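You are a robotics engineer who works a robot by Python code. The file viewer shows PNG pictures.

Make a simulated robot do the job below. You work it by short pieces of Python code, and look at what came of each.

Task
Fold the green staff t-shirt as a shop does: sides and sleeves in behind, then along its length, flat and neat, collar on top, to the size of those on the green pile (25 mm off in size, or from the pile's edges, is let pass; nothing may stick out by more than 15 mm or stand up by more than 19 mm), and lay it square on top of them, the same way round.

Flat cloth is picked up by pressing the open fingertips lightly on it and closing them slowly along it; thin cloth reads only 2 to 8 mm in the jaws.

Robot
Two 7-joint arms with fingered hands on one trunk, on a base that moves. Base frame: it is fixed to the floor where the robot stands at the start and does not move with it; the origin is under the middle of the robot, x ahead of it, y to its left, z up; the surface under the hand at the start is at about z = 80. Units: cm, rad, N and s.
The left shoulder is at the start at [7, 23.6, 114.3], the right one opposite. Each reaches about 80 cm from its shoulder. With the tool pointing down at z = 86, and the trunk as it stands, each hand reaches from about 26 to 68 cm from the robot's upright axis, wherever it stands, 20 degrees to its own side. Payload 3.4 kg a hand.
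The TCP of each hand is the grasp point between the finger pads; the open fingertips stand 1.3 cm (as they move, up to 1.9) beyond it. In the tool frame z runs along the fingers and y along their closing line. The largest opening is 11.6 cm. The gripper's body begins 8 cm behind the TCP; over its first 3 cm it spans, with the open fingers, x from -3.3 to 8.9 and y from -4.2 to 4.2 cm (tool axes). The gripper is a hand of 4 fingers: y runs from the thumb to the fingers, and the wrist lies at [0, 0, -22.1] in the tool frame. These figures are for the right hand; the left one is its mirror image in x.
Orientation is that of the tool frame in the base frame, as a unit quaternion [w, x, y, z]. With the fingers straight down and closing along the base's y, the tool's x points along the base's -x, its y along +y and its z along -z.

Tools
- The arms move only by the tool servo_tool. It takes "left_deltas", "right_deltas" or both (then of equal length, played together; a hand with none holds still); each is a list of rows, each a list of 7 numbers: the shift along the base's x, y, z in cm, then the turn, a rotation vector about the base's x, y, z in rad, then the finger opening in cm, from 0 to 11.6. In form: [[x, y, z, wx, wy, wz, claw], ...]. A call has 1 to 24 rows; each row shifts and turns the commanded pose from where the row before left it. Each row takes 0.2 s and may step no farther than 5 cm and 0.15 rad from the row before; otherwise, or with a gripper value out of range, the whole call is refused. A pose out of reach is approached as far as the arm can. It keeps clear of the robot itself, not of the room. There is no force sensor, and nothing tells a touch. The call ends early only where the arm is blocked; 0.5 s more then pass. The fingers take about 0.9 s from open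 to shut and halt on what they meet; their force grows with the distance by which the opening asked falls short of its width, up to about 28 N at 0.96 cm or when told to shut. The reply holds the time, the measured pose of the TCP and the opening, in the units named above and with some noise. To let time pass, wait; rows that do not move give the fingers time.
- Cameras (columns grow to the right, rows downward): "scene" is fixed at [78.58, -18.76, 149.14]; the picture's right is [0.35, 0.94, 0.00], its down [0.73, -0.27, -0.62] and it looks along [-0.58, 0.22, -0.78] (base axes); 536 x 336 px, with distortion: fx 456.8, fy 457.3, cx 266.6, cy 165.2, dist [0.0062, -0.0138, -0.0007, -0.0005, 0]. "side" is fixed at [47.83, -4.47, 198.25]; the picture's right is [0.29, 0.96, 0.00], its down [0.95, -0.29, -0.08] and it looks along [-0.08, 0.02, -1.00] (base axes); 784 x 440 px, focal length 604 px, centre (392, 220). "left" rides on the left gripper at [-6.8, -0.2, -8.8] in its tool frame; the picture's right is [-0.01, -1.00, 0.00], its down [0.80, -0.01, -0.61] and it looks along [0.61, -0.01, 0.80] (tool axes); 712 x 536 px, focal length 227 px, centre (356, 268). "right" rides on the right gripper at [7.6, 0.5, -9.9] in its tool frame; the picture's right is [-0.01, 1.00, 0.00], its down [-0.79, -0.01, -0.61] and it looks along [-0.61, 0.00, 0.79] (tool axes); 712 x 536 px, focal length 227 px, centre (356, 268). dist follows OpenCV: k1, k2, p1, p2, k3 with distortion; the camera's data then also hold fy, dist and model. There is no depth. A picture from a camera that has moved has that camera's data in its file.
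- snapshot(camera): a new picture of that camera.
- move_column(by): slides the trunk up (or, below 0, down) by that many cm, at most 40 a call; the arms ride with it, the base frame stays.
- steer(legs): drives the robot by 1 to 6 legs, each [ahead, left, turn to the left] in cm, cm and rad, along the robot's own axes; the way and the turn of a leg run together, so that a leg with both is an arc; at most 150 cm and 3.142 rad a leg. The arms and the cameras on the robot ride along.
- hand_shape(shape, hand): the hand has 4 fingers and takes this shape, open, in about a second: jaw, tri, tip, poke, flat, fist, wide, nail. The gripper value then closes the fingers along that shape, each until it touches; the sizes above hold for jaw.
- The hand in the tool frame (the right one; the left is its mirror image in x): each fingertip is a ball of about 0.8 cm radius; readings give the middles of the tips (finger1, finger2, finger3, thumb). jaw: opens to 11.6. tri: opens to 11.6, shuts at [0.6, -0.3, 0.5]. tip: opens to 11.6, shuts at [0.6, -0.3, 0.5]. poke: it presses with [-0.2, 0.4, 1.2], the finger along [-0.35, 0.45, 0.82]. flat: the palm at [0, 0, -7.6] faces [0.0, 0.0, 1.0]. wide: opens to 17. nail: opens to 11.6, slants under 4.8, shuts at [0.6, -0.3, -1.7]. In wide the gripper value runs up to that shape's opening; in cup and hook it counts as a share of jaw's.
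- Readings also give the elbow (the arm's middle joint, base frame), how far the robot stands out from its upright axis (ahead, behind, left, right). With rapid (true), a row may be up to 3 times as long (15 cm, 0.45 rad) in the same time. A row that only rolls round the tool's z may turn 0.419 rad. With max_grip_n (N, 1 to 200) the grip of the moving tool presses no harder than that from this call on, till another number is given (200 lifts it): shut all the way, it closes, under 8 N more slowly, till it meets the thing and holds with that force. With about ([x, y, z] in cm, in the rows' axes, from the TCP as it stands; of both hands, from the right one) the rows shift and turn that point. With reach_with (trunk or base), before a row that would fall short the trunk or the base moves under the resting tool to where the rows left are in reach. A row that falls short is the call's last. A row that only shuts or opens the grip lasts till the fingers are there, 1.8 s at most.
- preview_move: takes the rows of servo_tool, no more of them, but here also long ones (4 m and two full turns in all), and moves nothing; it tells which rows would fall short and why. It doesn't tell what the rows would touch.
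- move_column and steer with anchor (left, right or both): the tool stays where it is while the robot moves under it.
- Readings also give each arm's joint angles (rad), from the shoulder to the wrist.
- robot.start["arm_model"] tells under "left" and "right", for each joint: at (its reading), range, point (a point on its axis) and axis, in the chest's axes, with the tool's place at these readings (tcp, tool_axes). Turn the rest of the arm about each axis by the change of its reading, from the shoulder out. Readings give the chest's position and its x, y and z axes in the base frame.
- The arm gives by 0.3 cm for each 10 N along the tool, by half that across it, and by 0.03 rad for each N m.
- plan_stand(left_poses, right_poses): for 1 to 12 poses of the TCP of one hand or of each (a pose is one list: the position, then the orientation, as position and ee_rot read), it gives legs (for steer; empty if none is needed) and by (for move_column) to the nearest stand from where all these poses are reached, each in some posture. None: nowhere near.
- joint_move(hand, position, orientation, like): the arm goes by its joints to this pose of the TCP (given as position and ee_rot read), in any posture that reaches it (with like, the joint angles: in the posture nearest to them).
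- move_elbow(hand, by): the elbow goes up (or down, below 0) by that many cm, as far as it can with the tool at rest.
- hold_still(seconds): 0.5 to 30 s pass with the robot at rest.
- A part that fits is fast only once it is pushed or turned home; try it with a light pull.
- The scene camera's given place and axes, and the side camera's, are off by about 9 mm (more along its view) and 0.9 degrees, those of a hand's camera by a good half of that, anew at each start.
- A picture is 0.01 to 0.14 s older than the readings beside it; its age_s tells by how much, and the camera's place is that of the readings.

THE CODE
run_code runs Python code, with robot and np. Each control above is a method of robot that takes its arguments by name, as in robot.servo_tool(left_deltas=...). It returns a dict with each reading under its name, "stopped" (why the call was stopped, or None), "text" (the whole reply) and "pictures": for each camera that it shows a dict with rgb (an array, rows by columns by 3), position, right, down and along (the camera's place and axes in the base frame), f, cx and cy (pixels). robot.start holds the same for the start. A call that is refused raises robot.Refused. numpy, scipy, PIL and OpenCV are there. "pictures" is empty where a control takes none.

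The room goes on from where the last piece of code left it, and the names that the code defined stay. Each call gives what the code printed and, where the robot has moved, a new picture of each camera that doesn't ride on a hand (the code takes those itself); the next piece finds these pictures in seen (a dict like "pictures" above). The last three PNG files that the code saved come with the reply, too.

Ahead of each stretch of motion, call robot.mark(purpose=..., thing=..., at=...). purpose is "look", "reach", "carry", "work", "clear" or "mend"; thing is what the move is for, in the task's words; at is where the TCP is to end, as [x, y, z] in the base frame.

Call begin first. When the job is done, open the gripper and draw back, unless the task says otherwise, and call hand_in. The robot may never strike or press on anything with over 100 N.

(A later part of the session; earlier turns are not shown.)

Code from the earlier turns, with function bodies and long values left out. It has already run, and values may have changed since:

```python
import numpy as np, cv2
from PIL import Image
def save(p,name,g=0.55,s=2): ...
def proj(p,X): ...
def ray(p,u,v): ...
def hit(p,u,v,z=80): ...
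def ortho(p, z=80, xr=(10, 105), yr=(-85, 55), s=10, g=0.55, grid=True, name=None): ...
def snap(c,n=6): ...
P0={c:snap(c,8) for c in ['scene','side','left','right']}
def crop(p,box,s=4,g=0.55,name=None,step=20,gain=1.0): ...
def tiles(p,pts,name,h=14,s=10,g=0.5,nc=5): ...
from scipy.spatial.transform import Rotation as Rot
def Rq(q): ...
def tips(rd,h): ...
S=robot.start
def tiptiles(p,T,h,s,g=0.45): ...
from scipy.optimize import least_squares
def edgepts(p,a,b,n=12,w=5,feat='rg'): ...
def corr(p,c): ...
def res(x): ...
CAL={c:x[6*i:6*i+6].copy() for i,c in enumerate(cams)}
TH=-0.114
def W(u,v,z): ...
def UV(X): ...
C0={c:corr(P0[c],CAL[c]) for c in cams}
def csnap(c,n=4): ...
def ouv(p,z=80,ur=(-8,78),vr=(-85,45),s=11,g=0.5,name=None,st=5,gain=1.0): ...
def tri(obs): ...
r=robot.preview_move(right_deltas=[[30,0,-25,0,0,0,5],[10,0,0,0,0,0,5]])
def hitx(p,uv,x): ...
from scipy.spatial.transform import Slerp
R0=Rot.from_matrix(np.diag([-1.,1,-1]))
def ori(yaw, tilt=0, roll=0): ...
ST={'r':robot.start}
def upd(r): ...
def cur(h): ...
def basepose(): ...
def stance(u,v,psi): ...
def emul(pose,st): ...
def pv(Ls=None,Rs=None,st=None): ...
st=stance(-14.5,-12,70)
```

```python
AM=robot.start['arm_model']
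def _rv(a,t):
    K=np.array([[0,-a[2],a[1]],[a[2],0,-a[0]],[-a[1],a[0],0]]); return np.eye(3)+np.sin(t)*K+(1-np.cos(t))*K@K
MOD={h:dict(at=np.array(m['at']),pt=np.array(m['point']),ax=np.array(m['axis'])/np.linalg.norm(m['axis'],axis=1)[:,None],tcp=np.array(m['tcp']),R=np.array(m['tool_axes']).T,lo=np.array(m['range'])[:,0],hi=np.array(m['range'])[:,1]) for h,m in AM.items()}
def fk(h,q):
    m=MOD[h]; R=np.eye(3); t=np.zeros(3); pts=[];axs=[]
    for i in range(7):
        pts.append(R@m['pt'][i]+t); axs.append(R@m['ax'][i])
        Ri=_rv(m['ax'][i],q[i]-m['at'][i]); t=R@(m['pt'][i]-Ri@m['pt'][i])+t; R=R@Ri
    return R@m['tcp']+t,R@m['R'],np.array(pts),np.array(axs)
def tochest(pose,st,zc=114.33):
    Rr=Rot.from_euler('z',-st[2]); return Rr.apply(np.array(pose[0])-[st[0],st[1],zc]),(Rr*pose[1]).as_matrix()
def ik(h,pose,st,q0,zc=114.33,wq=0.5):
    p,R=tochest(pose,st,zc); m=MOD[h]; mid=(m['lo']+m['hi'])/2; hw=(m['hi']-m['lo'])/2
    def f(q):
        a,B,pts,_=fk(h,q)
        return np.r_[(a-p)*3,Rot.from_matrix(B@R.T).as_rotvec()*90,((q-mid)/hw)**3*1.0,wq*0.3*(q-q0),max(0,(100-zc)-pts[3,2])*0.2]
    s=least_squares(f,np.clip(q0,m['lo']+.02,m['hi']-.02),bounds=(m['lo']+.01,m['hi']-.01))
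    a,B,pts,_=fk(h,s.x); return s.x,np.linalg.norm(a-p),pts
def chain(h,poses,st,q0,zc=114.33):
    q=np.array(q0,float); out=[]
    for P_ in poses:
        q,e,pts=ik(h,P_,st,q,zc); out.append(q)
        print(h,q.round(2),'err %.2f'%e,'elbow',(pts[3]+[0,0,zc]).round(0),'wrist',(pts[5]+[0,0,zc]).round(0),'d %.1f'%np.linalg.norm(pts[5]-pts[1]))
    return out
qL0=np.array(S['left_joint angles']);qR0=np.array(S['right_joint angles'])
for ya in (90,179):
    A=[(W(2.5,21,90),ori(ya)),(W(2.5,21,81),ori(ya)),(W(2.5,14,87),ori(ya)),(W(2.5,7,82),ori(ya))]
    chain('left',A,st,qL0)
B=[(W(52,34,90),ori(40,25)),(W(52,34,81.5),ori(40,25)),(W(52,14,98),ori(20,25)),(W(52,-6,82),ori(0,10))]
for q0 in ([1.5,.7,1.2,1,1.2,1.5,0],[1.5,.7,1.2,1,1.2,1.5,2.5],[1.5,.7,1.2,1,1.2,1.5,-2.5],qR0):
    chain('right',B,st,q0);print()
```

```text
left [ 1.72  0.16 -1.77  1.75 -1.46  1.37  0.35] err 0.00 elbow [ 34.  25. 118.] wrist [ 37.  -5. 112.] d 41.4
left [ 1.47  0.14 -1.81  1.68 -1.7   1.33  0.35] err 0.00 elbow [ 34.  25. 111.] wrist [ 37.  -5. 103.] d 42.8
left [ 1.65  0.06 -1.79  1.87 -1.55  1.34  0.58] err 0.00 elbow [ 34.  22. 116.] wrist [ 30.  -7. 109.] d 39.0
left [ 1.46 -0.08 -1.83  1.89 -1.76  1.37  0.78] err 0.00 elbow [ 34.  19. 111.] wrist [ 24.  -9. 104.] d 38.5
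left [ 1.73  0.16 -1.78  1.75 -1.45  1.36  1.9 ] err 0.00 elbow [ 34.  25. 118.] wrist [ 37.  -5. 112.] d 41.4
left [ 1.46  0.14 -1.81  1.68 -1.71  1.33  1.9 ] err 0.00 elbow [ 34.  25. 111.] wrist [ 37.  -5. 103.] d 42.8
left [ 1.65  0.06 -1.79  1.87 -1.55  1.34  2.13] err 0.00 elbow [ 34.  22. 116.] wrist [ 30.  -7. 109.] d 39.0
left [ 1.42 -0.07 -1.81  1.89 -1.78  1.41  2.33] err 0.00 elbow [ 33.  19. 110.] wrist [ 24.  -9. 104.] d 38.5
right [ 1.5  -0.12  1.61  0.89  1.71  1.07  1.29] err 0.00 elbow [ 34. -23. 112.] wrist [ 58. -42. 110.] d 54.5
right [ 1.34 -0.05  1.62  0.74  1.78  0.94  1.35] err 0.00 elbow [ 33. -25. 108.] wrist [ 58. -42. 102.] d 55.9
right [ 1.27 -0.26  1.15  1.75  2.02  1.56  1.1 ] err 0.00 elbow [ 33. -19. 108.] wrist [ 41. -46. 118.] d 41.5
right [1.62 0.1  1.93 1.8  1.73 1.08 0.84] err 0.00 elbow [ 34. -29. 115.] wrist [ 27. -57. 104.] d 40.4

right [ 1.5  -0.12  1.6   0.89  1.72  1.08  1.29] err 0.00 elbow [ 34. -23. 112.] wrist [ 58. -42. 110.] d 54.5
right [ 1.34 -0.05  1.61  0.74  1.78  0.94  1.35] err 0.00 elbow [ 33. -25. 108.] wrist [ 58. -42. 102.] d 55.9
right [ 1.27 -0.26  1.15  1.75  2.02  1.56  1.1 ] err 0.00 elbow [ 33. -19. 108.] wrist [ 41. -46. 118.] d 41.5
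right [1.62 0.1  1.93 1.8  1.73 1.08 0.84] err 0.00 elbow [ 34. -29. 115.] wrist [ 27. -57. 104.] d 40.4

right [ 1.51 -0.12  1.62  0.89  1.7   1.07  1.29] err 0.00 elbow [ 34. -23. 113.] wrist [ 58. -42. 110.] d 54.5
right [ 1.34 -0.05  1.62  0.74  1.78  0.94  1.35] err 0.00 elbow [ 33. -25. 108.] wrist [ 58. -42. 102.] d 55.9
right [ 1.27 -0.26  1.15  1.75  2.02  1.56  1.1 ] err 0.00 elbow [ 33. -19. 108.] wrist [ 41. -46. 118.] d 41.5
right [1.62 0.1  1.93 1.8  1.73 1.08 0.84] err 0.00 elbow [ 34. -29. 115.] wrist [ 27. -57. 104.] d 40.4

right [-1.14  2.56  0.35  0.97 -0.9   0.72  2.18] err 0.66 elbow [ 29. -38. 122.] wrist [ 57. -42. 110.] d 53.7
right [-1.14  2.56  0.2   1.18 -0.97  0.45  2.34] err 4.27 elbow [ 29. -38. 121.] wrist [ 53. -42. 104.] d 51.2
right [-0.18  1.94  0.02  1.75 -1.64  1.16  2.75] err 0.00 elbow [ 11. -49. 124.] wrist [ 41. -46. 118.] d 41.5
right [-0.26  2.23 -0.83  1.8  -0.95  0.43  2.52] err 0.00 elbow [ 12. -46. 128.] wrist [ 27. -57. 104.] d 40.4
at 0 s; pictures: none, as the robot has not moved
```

```python
def leg_to(st):
    b=basepose(); th=st[2]-b[2]; c,s=np.cos(b[2]),np.sin(b[2]); d=np.array([[c,s],[-s,c]])@(st[:2]-b[:2])
    if abs(th)>1e-3:
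        Vm=np.array([[np.sin(th),-(1-np.cos(th))],[1-np.cos(th),np.sin(th)]])/th; d=np.linalg.solve(Vm,d)
    return [float(d[0]),float(d[1]),float(th)]
def show(r=None):
    r=r or ST['r']; b=np.array(r['robot x, y, heading'])
    print('t',r['time_s'],'stopped',r['stopped'],'base uv',UV([b[0],b[1],0])[:2].round(1),'psi %.1f'%np.degrees(b[2]-TH),'chest z',r['chest position'][2])
    for h in('left','right'):
        print(h,UV(r[h+'_position']).round(2),'w',r[h+'_width'],'q',np.round(r[h+'_joint angles'],2),'elb',UV(r[h+'_elbow']).round(0))
        print('   tips',UV(tips(r,h)).round(2).tolist())
st=stance(-14.7,-12,70)
lg=leg_to(st); print(lg)
robot.mark(purpose='reach',thing='left sleeve and hem corner of the green t-shirt',at=W(52,34,81.5).round(1).tolist())
r=upd(robot.steer(legs=[lg])); print(r['text']); show()
pl=csnap('left',3); pr=csnap('right',3); save(pl,'a.png',s=1.5); save(pr,'b.png',s=1.5)
```

```text
[-3.3253734581870598, -9.872416117245761, 1.1087304763960304]
time_s: 3.2
left_position: [7.42, 31.39, 110.53]
left_ee_rot: [0.0, -0.522, 0.853, -0.001]
left_width: 11.59
left_shape: jaw
left_fingertips: [[-1.88, 6.61, 0.51], [1.89, 6.59, 0.43], [1.97, -6.56, 0.47], [-1.88, -6.62, 0.48]]
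left_joint angles: [1.772, 0.719, -1.196, 1.925, -1.23, 1.979, -0.264]
left_elbow: [-20.1, 34.2, 119.8]
right_position: [35.45, 14.63, 111.33]
right_ee_rot: [-0.001, -0.522, 0.853, -0.002]
right_width: 11.59
right_shape: jaw
right_fingertips: [[1.88, 6.55, 0.48], [-1.95, 6.56, 0.53], [-1.87, -6.64, 0.46], [1.95, -6.58, 0.54]]
right_joint angles: [-0.131, 2.559, 0.56, 2.03, -0.576, 1.363, 2.286]
right_elbow: [41.1, -15.3, 137.5]
trunk travel left (down, up): [-65.0, 29.0]
robot x, y, heading: [2.1, -9.68, 1.1]
stands out: [48.0, 26.0, 47.0, 45.0]
chest position: [2.19, -9.14, 114.33]
chest axes: [[0.4555, 0.8902, -0.0025], [-0.8902, 0.4555, -0.0002], [0.001, 0.0023, 1.0]]
t 3.2 stopped None base uv [-15.1 -12.4] psi 69.6 chest z 114.33
left [-14.45  29.05 110.53] w 11.59 q [ 1.77  0.72 -1.2   1.92 -1.23  1.98 -0.26] elb [-42.  29. 120.]
   tips [[-19.98, 33.13, 110.01], [-21.28, 29.59, 110.09], [-9.0, 24.9, 110.07], [-7.59, 28.49, 110.06]]
right [ 15.31  15.59 111.33] w 11.59 q [-0.13  2.56  0.56  2.03 -0.58  1.36  2.29] elb [ 24. -14. 138.]
   tips [[8.51, 16.12, 110.84], [9.85, 19.71, 110.78], [22.18, 15.01, 110.88], [20.78, 11.45, 110.81]]
at 3 s; pictures: scene, side, a.png, b.png
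```

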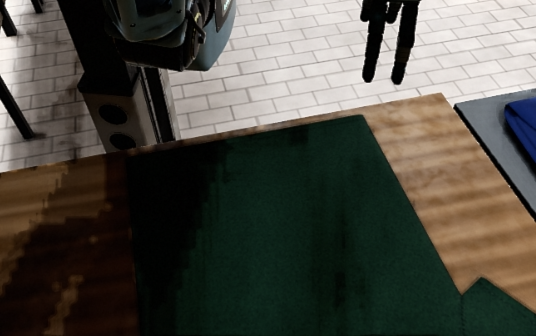

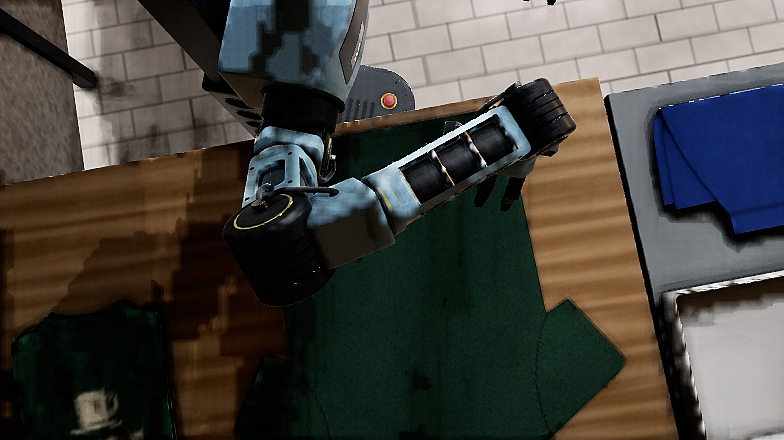

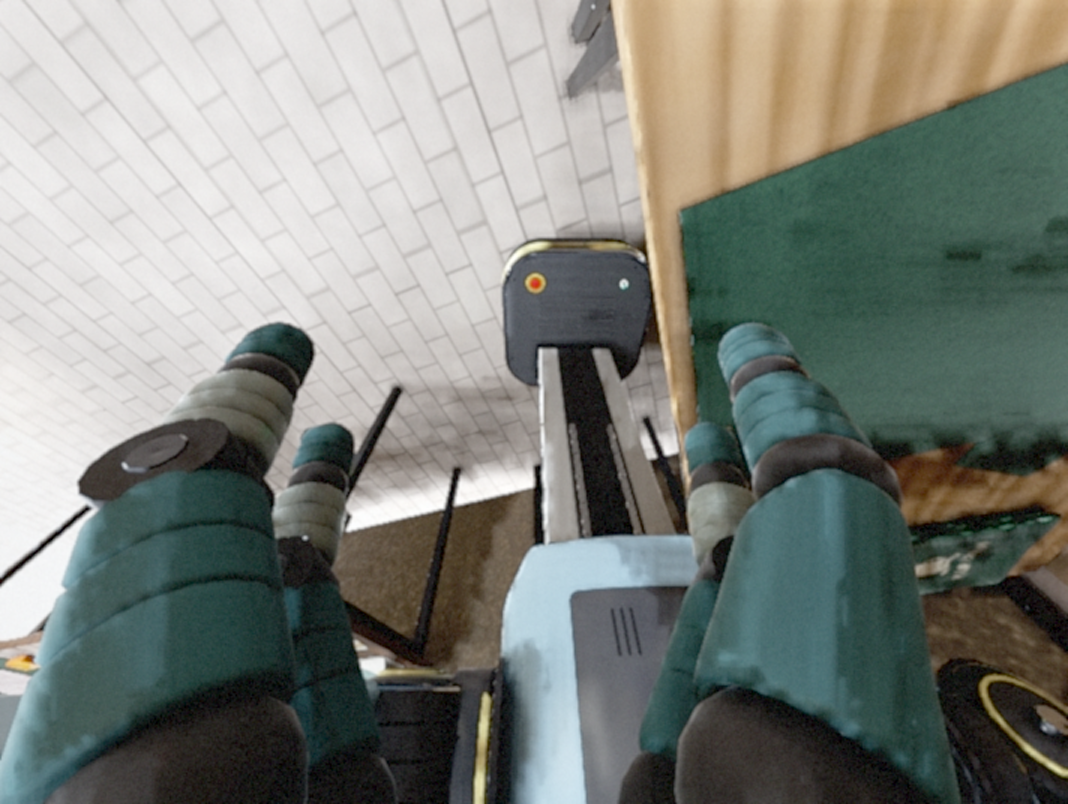

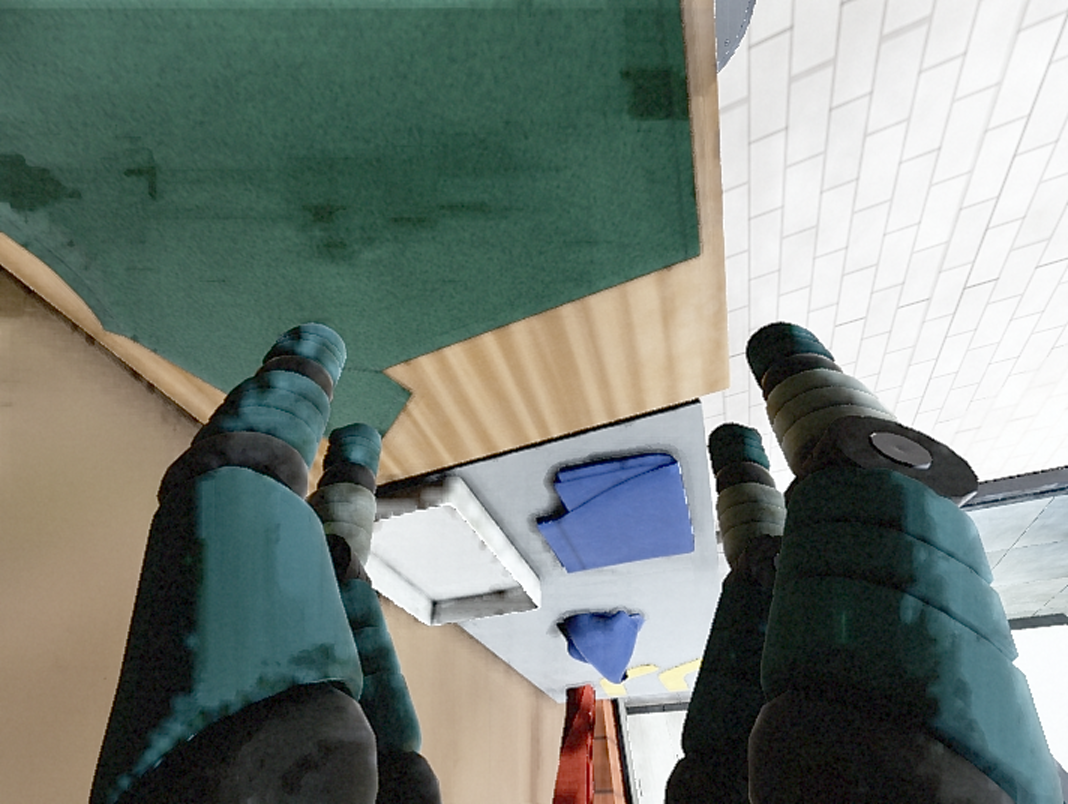

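```python
for q in [(645,418),(398,388),(457,468),(537,466),(570,92)]: print('leg',UV(hit(pl,q[0]/1.5,q[1]/1.5,0)).round(1))
for q in [(512,250),(640,250),(575,238)]: print('base',UV(hit(pl,q[0]/1.5,q[1]/1.5,25)).round(1))
tiles(pl,[(453,140)],'a.png',nc=1);tiles(pr,[(466,171),(257,247),(274,262),(486,259),(70,219)],'b.png')
b=basepose()
q1,e,_=ik('right',(W(52,34,92),ori(40,25)),b,np.array([1.5,0,1.6,.9,1.7,1.07,1.3])); print(q1,e)
qa=np.array(ST['r']['right_joint angles'])
def toW(X,b,zc=114.33): return UV(Rot.from_euler('z',b[2]).apply(X)+[b[0],b[1],zc])
for t in np.linspace(0,1,9):
    a,B_,pts_,_=fk('right',qa+(q1-qa)*t); print(toW(a,b).round(0),toW(pts_[5],b).round(0),toW(pts_[3],b).round(0))
```

```text
leg [  2.1 -77.5   0. ]
leg [-94.3 -24.1   0. ]
leg [-94.6 -78.    0. ]
leg [-55.3 -90.9  -0. ]
leg [ 0.8 40.8  0. ]
base [-24.4  15.7  25. ]
base [ 6.7  4.3 25. ]
base [-8.3 12.8 25. ]
[ 1.53009012 -0.09100511  1.58315288  0.81942459  1.68825977  1.1076518
  1.33208792] 0.004273561120225732
[ 15.  15. 112.] [ 15.  15. 134.] [ 24. -14. 138.]
[ 10.  15. 128.] [ 21.   6. 145.] [ 29. -21. 133.]
[ 10.   3. 146.] [ 29.  -8. 151.] [ 33. -24. 125.]
[ 19. -18. 154.] [ 39. -21. 147.] [ 35. -23. 117.]
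[ 34. -38. 147.] [ 49. -27. 136.] [ 36. -19. 110.]
[ 52. -45. 126.] [ 58. -24. 122.] [ 35. -11. 106.]
[ 65. -30. 103.] [ 61. -10. 111.] [ 32.  -2. 106.]
[67.  1. 90.] [ 57.   9. 108.] [ 27.   6. 108.]
[52. 34. 92.] [ 45.  28. 112.] [ 19.  11. 113.]
at 3 s; pictures: a.png, b.png
```

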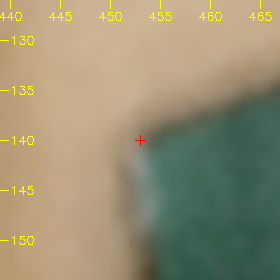

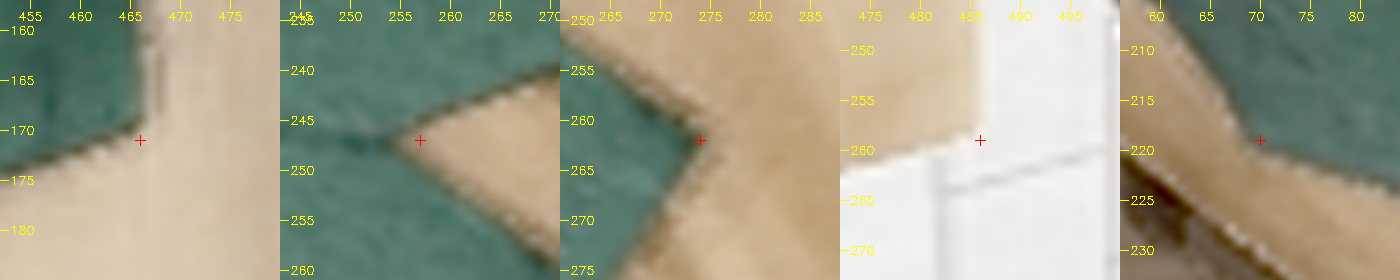

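```python
X,e=tri([(pl,(452,139.8)),(pr,(466.3,170))]); print('hemL',UV(X).round(2),e)
for n,uv in [('apL',(254,247.3)),('slL',(274.5,261.5)),('tFL',(486,258.3)),('neckL',(68.5,219.5))]: print(n,UV(hit(pr,*uv,80)).round(1))
def quat(R): q=R.as_quat(); return [float(q[3]),float(q[0]),float(q[1]),float(q[2])]
tp=(W(42,29,99),ori(40,20))
q1,e,_=ik('right',tp,b,np.array([1.5,0.3,1.4,1.2,1.7,1.3,1.3])); print(q1,e)
robot.mark(purpose='reach',thing='left sleeve of the green t-shirt',at=W(52,34,81.5).round(1).tolist())
try:
    r=upd(robot.joint_move(hand='right',position=tp[0].tolist(),orientation=quat(tp[1]),like=q1.tolist())); show()
except robot.Refused as ex: print('refused',ex)
pr=csnap('right',3); save(pr,'b.png',s=1.5)
```

```text
hemL [ 0.08 24.92 79.75] [0.03, 0.03]
apL [41.9 24.9 80. ]
slL [39.9 29.5 80. ]
tFL [-2.3 44.5 80. ]
neckL [71.   7.3 80. ]
[ 1.15071977 -0.29772593  0.77030115  1.44149262  2.2400843   1.77996803
  1.31025181] 0.005725054081311969
t 8.7 stopped None base uv [-15.1 -12.4] psi 69.6 chest z 114.31
left [-14.43  29.02 110.55] w 11.59 q [ 1.77  0.72 -1.2   1.93 -1.23  1.98 -0.26] elb [-42.  29. 120.]
   tips [[-19.97, 33.1, 110.04], [-21.27, 29.56, 110.12], [-8.98, 24.88, 110.08], [-7.58, 28.46, 110.07]]
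right [42.05 29.14 98.88] w 11.59 q [ 1.11 -0.28  0.71  1.48  2.29  1.82  1.32] elb [ 13.  12. 104.]
   tips [[36.61, 33.12, 97.76], [39.37, 35.46, 99.03], [47.78, 25.28, 99.11], [45.02, 23.04, 97.72]]
at 9 s; pictures: scene, side, b.png
```

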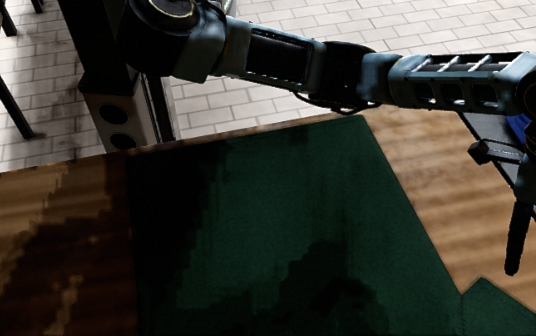

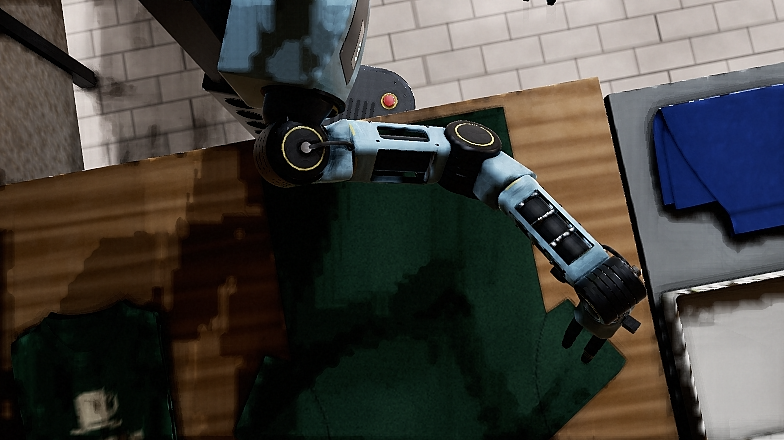

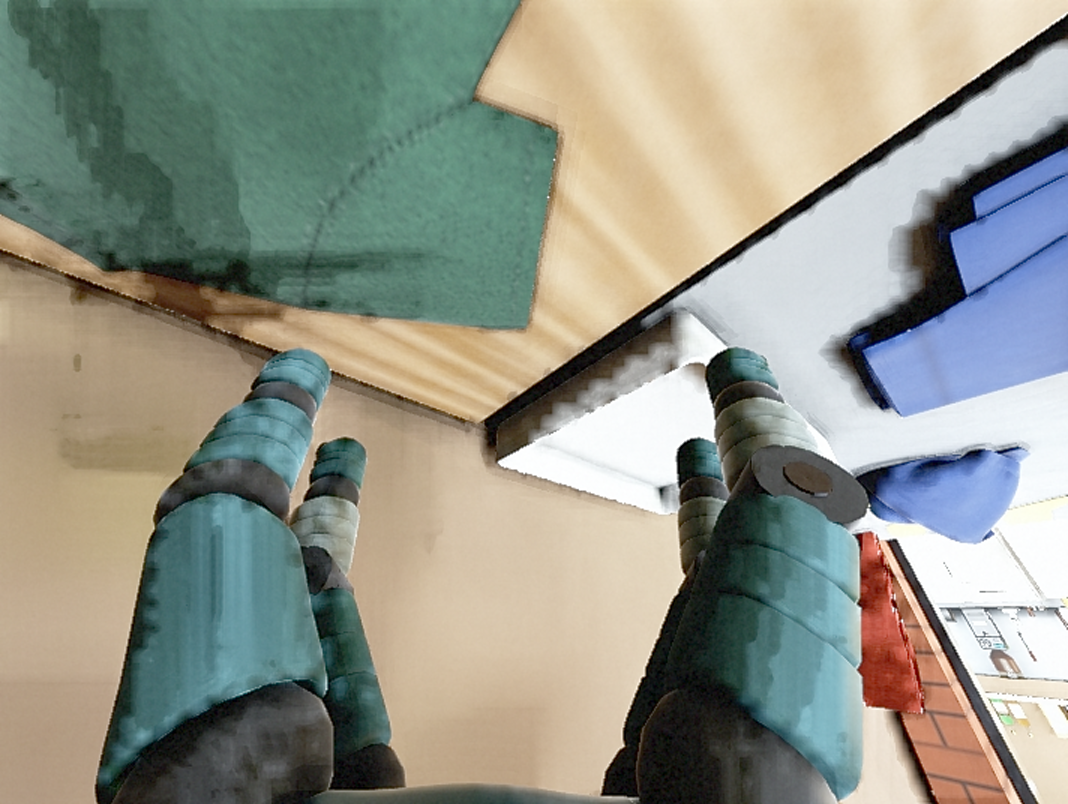

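```python
rr=robot.snapshot(camera='right'); p=rr['pictures']['right']; print(rr['text'])
pos,R=cur('right')
print('cam in tool',R.inv().apply(p['position']-pos).round(2),R.inv().apply(p['along']).round(3),R.inv().apply(p['right']).round(3),p['f'],p['cx'],p['cy'],p['rgb'].shape)
print(ST['r']['right_fingertips'])
pc=corr(p,CAL['right']); print(proj(pc,tips(ST['r'],'right')).round(1))
Image.fromarray(np.hstack([p['rgb'],P0['right']['rgb'].astype(np.uint8)])).save('a.png')
ouv(pr,80,(30,78),(0,50),16,name='b.png')
```

```text
taken
cam in tool [ 7.52  1.19 -8.86] [-0.605 -0.005  0.796] [-0.008  1.     0.001] 227.0 356.0 268.0 (536, 712, 3)
[[1.88, 6.55, 0.48], [-1.95, 6.56, 0.53], [-1.87, -6.64, 0.46], [1.95, -6.58, 0.54]]
[[490.4 248.9]
 [465.7 306.7]
 [228.1 306.4]
 [201.1 247.1]]
at 9 s; pictures: a.png, b.png
```

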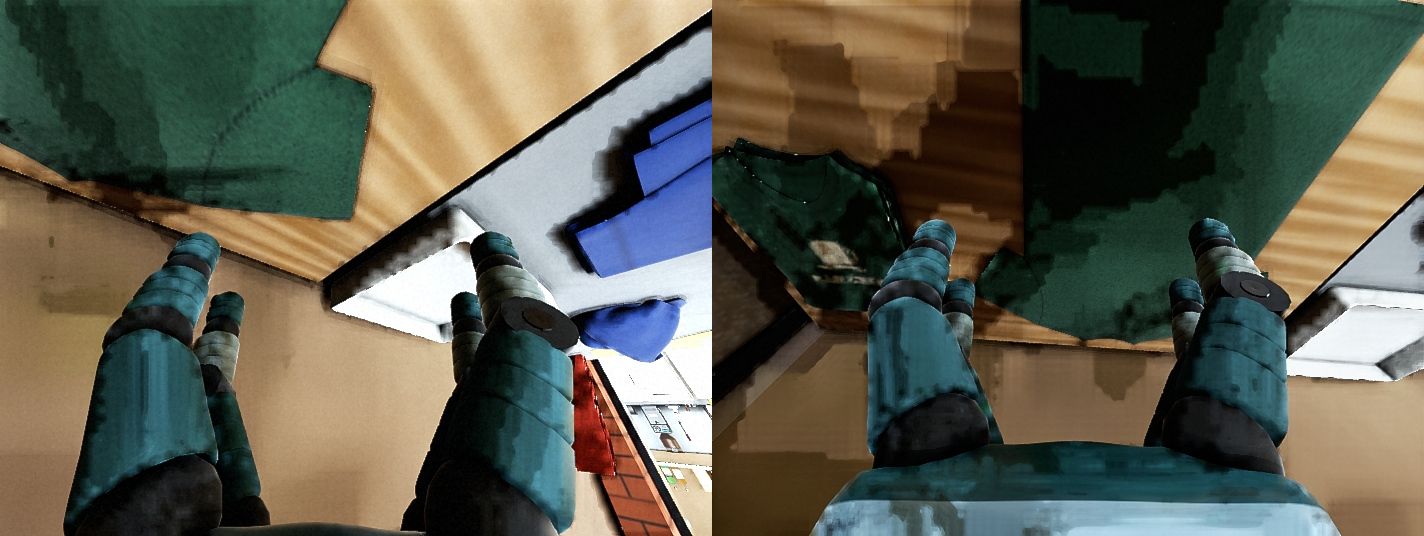

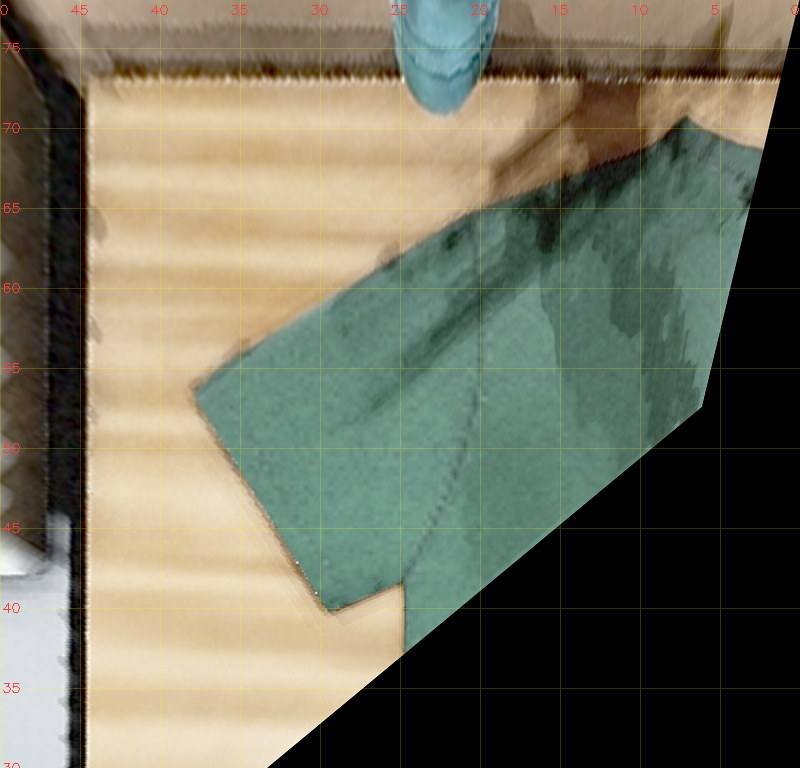

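```python
from scipy.interpolate import PchipInterpolator
CMD={}
def sync(hs=('left','right')):
    for h in hs: p,R=cur(h); CMD[h]=(p,R,min(11.6,ST['r'][h+'_width']+0.01))
def hp(u,v,z,yaw,tilt=0,roll=0,xp=0.,w=0.):
    R=ori(yaw,tilt,roll); return (W(u,v,z)-R.apply([xp,0,0.5]),R,w)
def path(h,wps,ts,n):
    # wps after the commanded pose; ts fractions (last = 1)
    P_=[CMD[h]]+list(wps); T=np.r_[0,ts]; tt=np.arange(1,n+1)/n
    pos=PchipInterpolator(T,np.array([a[0] for a in P_]))(tt)
    rot=Slerp(T,Rot.concatenate([a[1] for a in P_]))(tt); w=np.interp(tt,T,[a[2] for a in P_])
    return [(pos[i],rot[i],w[i]) for i in range(n)]
def rows(h,ps):
    p,R,_=CMD[h]; out=[]
    for q in ps:
        out.append([float(a) for a in list(q[0]-p)+list((q[1]*R.inv()).as_rotvec())+[min(11.6,max(0,q[2]))]]); p,R=q[0],q[1]
    return out
def go(Lp=None,Rp=None,dry=False,**k):
    kw={}
    for h,ps in(('left',Lp),('right',Rp)):
        if ps is not None:
            kw[h+'_deltas']=rows(h,ps); a=np.array(kw[h+'_deltas'])
            mx=np.linalg.norm(a[:,:3],axis=1).max(); mr=np.linalg.norm(a[:,3:6],axis=1).max()
            if dry or mx>5 or mr>.15: print(h,'max step %.2f %.3f'%(mx,mr))
    t=' | '.join(l for l in robot.preview_move(**kw)['text'].split('\n') if 'fingertips' not in l)
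    if dry: print(t); return
    if 'would fall short' in t and 'none' not in t.lower(): print('NOT RUN',t); return
    r=upd(robot.servo_tool(**kw,**k))
    for h,ps in(('left',Lp),('right',Rp)):
        if ps is not None: CMD[h]=ps[-1]
    show()
    for h in CMD:
        p,R=cur(h); print('  err',h,(p-CMD[h][0]).round(2),(R*CMD[h][1].inv()).as_rotvec().round(3))
    return r
sync()
A0=(2.9,20.95); B0=(52.9,32.8)
Lp=path('left',[hp(-1,23,93,20,w=6),hp(*A0,82.3,0,w=4.5)],[.6,1],13)
Rp=path('right',[hp(50.5,32,89,38,30,xp=1.9,w=6),hp(*B0,82.3,37,32,xp=1.9,w=4.5)],[.55,1],13)
go(Lp,Rp,dry=True)
chain('right',[Rp[-1]],basepose(),[1.5,0,1.6,.9,1.7,1.07,1.3]);
```

```text
left max step 3.33 0.111
right max step 2.29 0.025
every row is in reach
right [ 1.36 -0.08  1.62  0.82  1.81  0.83  1.33] err 0.00 elbow [ 34. -24. 109.] wrist [ 57. -42. 103.] d 55.2
at 9 s; pictures: scene, side
```

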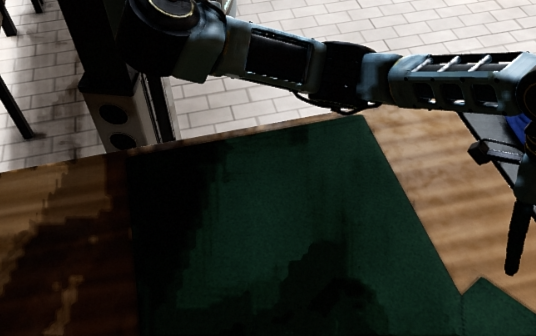

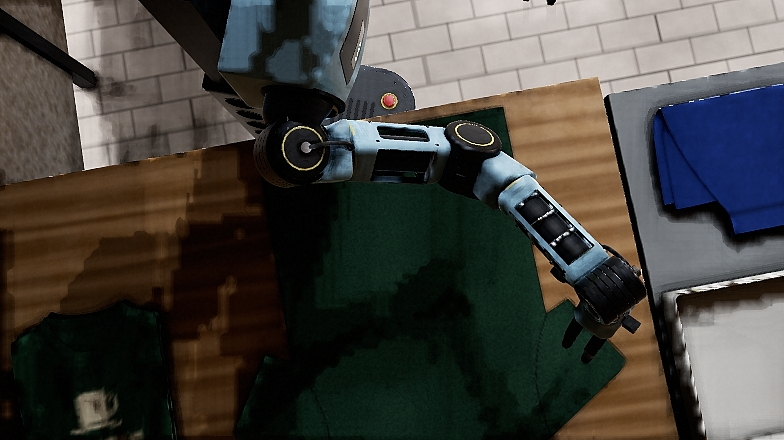

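```python
robot.mark(purpose='reach',thing='left hem corner and left sleeve of the green t-shirt',at=W(*A0,81).round(1).tolist())
r=go(Lp,Rp)
def both(name='a.png',n=2,g=0.55):
    global pl,pr
    pl=csnap('left',n); pr=csnap('right',n)
    Image.fromarray(np.hstack([(255*(p['rgb']/255.)**g).astype(np.uint8) for p in(pl,pr)])).save(name)
both()
print(r['left_fingertips'],r['right_fingertips'])
pos,R=cur('right');p=robot.snapshot(camera='right')['pictures']['right'];print('cam in tool',R.inv().apply(p['position']-pos).round(2))
```

```text
t 12.6 stopped None base uv [-15.1 -12.4] psi 69.6 chest z 114.29
left [ 2.89 20.89 82.9 ] w 4.46 q [ 1.45  0.14 -1.73  1.7  -1.72  1.41 -1.2 ] elb [-26.  29. 110.]
   tips [[4.73, 23.9, 82.44], [0.9, 23.88, 82.38], [1.06, 17.9, 82.41], [4.81, 17.78, 82.35]]
right [54.1  33.53 83.73] w 4.49 q [ 1.03 -0.01  0.89  0.9   2.46  1.12  1.48] elb [ 20.   8. 102.]
   tips [[51.28, 35.13, 82.35], [53.75, 37.0, 84.33], [57.33, 32.19, 84.35], [54.84, 30.26, 82.32]]
  err left [-0.01 -0.06  0.1 ] [-0.002 -0.002  0.002]
  err right [ 0.11 -0.1  -0.  ] [ 0.003  0.006 -0.004]
[[-1.84, 3.01, 0.46], [1.99, 3.0, 0.51], [1.84, -2.99, 0.49], [-1.91, -3.11, 0.56]] [[1.84, 2.96, 0.5], [-1.84, 2.99, 0.45], [-1.86, -3.0, 0.4], [1.89, -3.07, 0.47]]
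cam in tool [ 7.4   1.   -8.86]
at 13 s; pictures: scene, side, a.png
```

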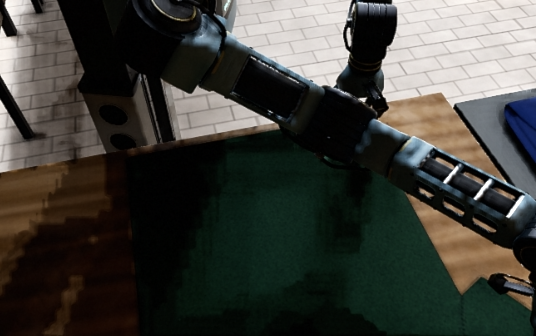

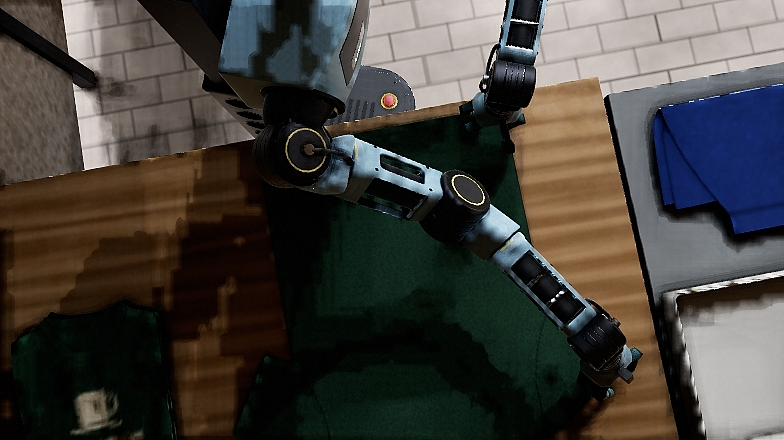

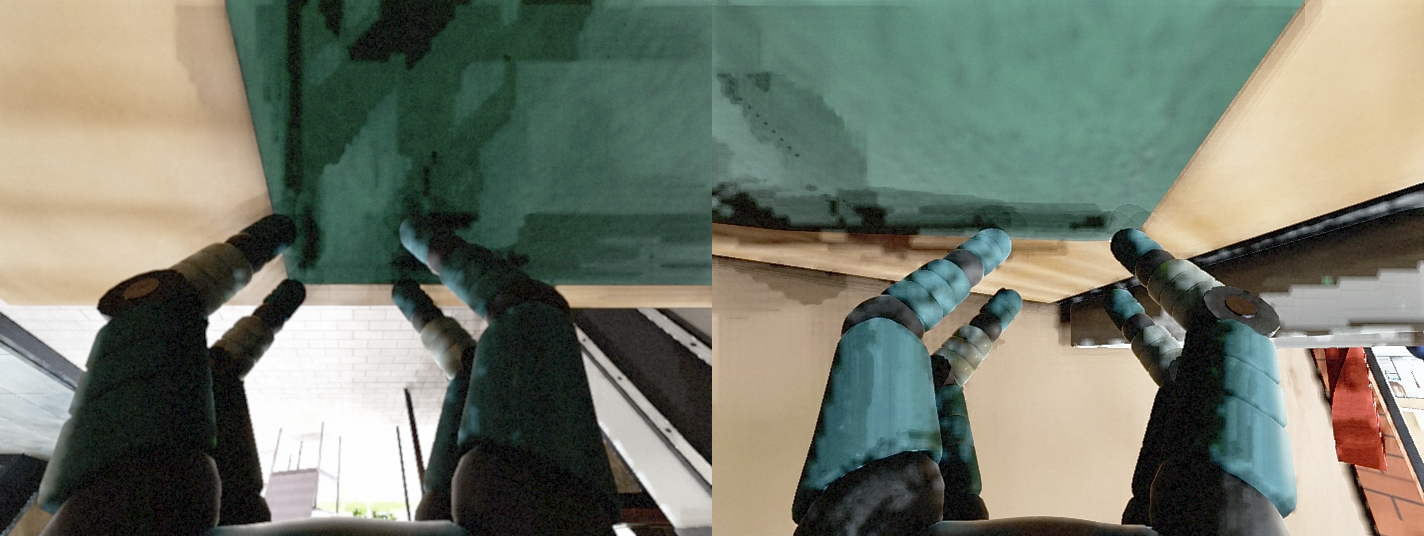

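```python
pos,R=cur('left');p=robot.snapshot(camera='left')['pictures']['left'];print('Lcam in tool',R.inv().apply(p['position']-pos).round(2))
for z in (79.7,80,80.3): print(z,UV(hit(pl,288,284,z)).round(2),UV(hit(pr,1139-712,240,z)).round(2))
z=80.7
Lp=path('left',[hp(*A0,z-0.05,0,w=4.5)],[1],3); Rp=path('right',[hp(*B0,z,37,32,xp=1.9,w=4.5)],[1],3)
r=go(Lp,Rp); print(r['left_fingertips'],r['right_fingertips']); both()
```

```text
Lcam in tool [-6.72 -0.02 -9.22]
79.7 [-0.79 25.04 79.7 ] [53.57 39.45 79.7 ]
80 [-0.52 24.93 80.  ] [53.23 38.95 80.  ]
80.3 [-0.25 24.82 80.3 ] [52.89 38.45 80.3 ]
t 13.6 stopped None base uv [-15.1 -12.4] psi 69.6 chest z 114.32
left [ 2.86 20.81 81.55] w 4.46 q [ 1.43  0.14 -1.76  1.68 -1.74  1.38 -1.21] elb [-26.  29. 110.]
   tips [[4.7, 23.82, 81.08], [0.99, 23.94, 80.99], [1.03, 17.81, 81.07], [4.79, 17.74, 81.03]]
right [54.04 33.45 82.4 ] w 4.5 q [1.02 0.   0.9  0.86 2.46 1.08 1.49] elb [ 20.   8. 102.]
   tips [[51.22, 35.05, 81.01], [53.69, 36.92, 83.01], [57.27, 32.11, 83.04], [54.87, 30.19, 81.01]]
  err left [-0.05 -0.14  0.4 ] [-0.004 -0.002  0.002]
  err right [ 0.04 -0.17  0.27] [ 0.004  0.001 -0.004]
[[-1.84, 3.01, 0.46], [1.87, 3.14, 0.54], [1.84, -2.99, 0.49], [-1.92, -3.07, 0.54]] [[1.84, 2.96, 0.5], [-1.84, 2.99, 0.45], [-1.86, -3.0, 0.4], [1.82, -3.11, 0.49]]
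at 14 s; pictures: scene, side, a.png
```

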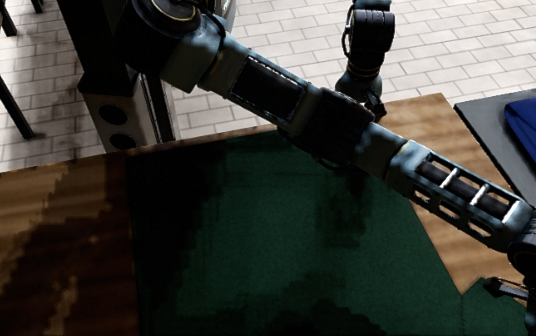

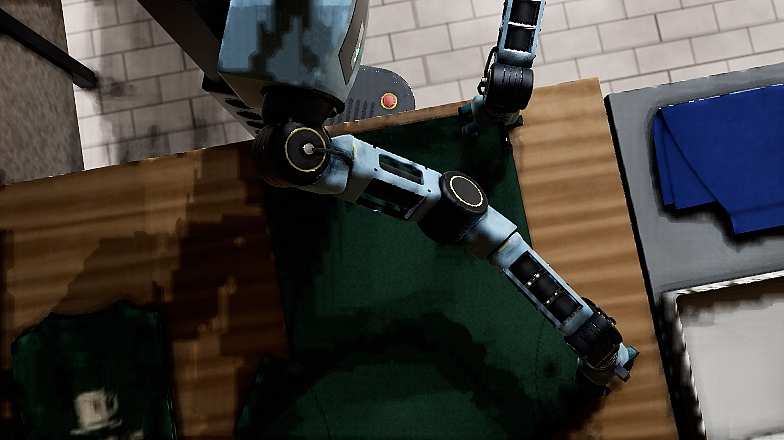

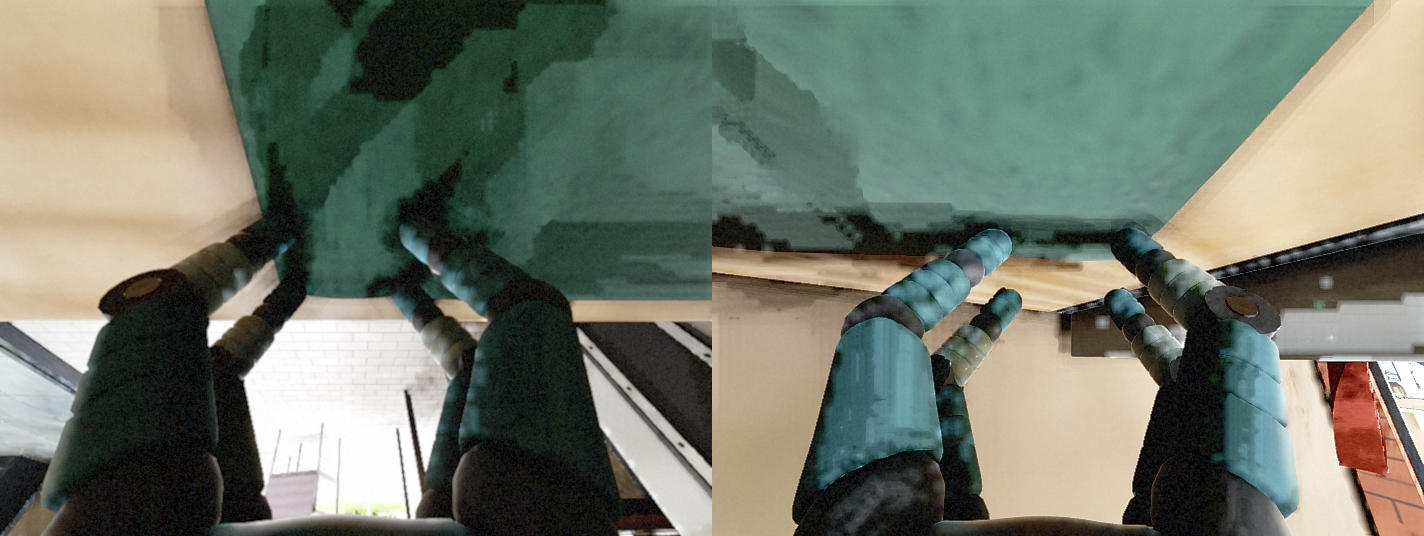

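```python
nB=np.array([-np.sin(np.radians(37)),np.cos(np.radians(37))])
A1=(A0[0],A0[1]-1.9); B1=tuple(np.array(B0)-1.9*nB)
Lp=path('left',[hp(*A1,80.75,0,w=0)],[1],10); Rp=path('right',[hp(*B1,80.8,37,32,xp=1.9,w=0)],[1],10)
Lp+=[Lp[-1]]*2;Rp+=[Rp[-1]]*2
robot.mark(purpose='work',thing='pinch the left side of the green t-shirt',at=W(*A1,81.2).round(1).tolist())
r=go(Lp,Rp); print(r['left_fingertips'],r['right_fingertips']); both()
def zoomboth(name='b.png',box=(240,140,480,350),s=3,g=0.5):
    Image.fromarray(np.hstack([crop(pl,box,s,g),crop(pr,box,s,g)])).save(name)
zoomboth()
```

```text
t 16.1 stopped None base uv [-15.1 -12.4] psi 69.6 chest z 114.29
left [ 2.87 18.99 81.44] w 1.27 q [ 1.42  0.12 -1.76  1.72 -1.75  1.39 -1.15] elb [-26.  28. 110.]
   tips [[4.75, 19.63, 81.38], [0.99, 19.78, 81.27], [0.9, 18.18, 81.22], [4.8, 17.94, 81.18]]
right [55.22 32.06 82.3 ] w 1.03 q [1.01 0.02 0.92 0.89 2.48 1.09 1.44] elb [ 20.   8. 101.]
   tips [[53.6, 31.61, 81.21], [56.27, 33.48, 83.21], [56.91, 32.67, 83.03], [54.68, 30.47, 81.14]]
  err left [-0.04 -0.05  0.19] [-0.    -0.002  0.002]
  err right [ 0.1  -0.04  0.07] [ 0.003  0.006 -0.004]
[[-1.88, 0.63, 0.06], [1.88, 0.79, 0.17], [1.97, -0.81, 0.22], [-1.93, -1.06, 0.26]] [[1.91, 0.6, 0.1], [-1.91, 0.51, 0.12], [-1.84, -0.52, 0.28], [1.79, -0.96, 0.25]]
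at 16 s; pictures: scene, side, a.png, b.png
```

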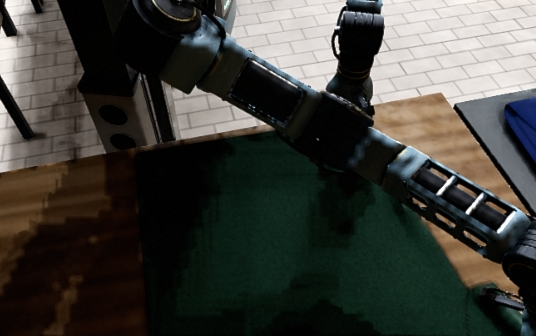

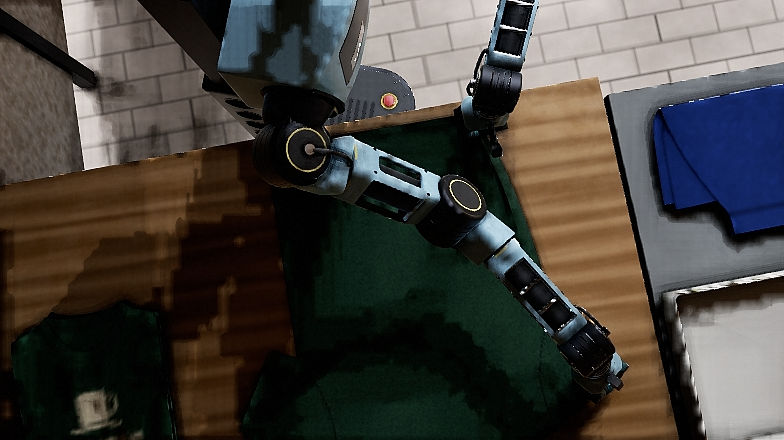

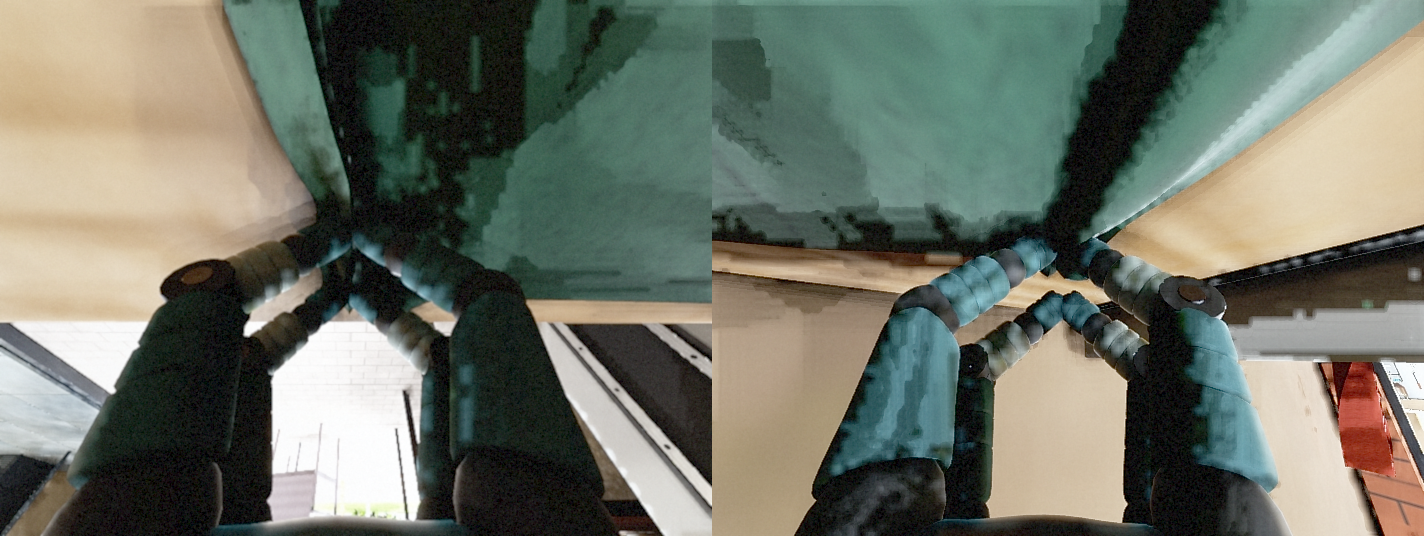

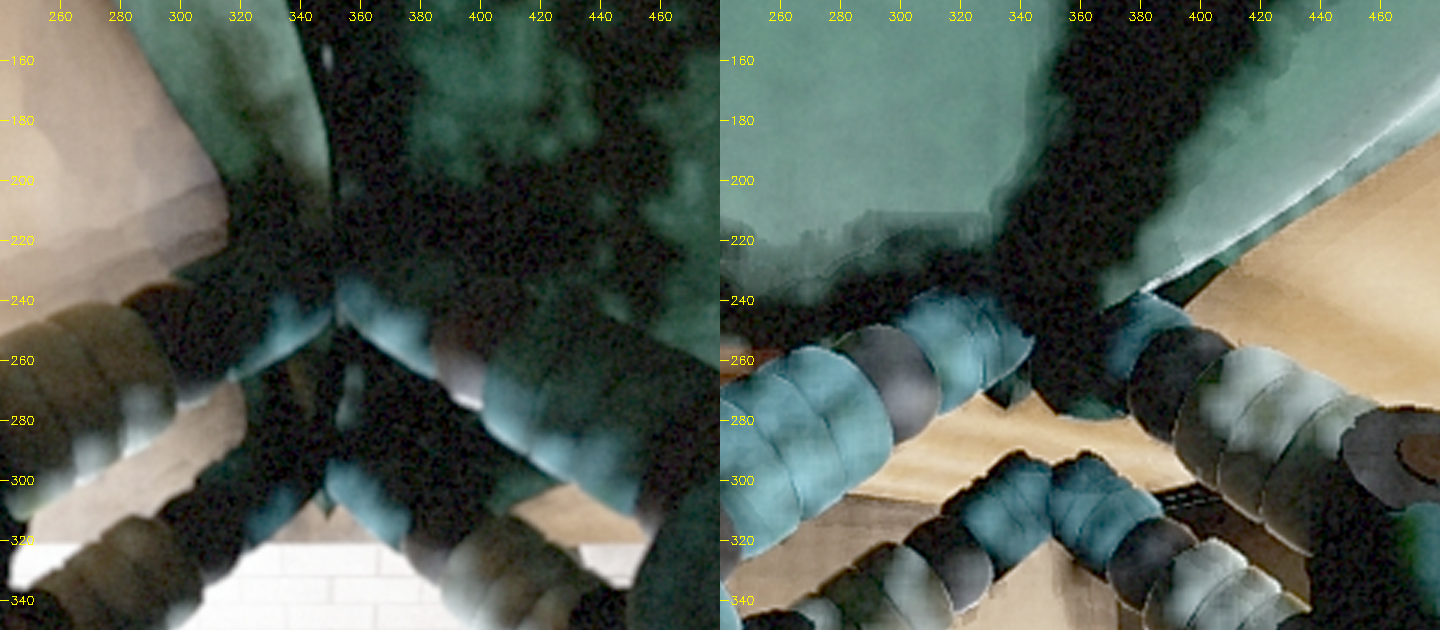

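```python
def fixed(n=4):
    global ps,pc
    ps=csnap('side',n); pc=csnap('scene',n)
fixed()
ouv(ps,80.2,(-8,72),(-45,45),14,name='a.png',g=0.42); ouv(pc,80.2,(-8,52),(-45,45),14,name='b.png',g=0.42)
```

```text
at 16 s; pictures: a.png, b.png
```

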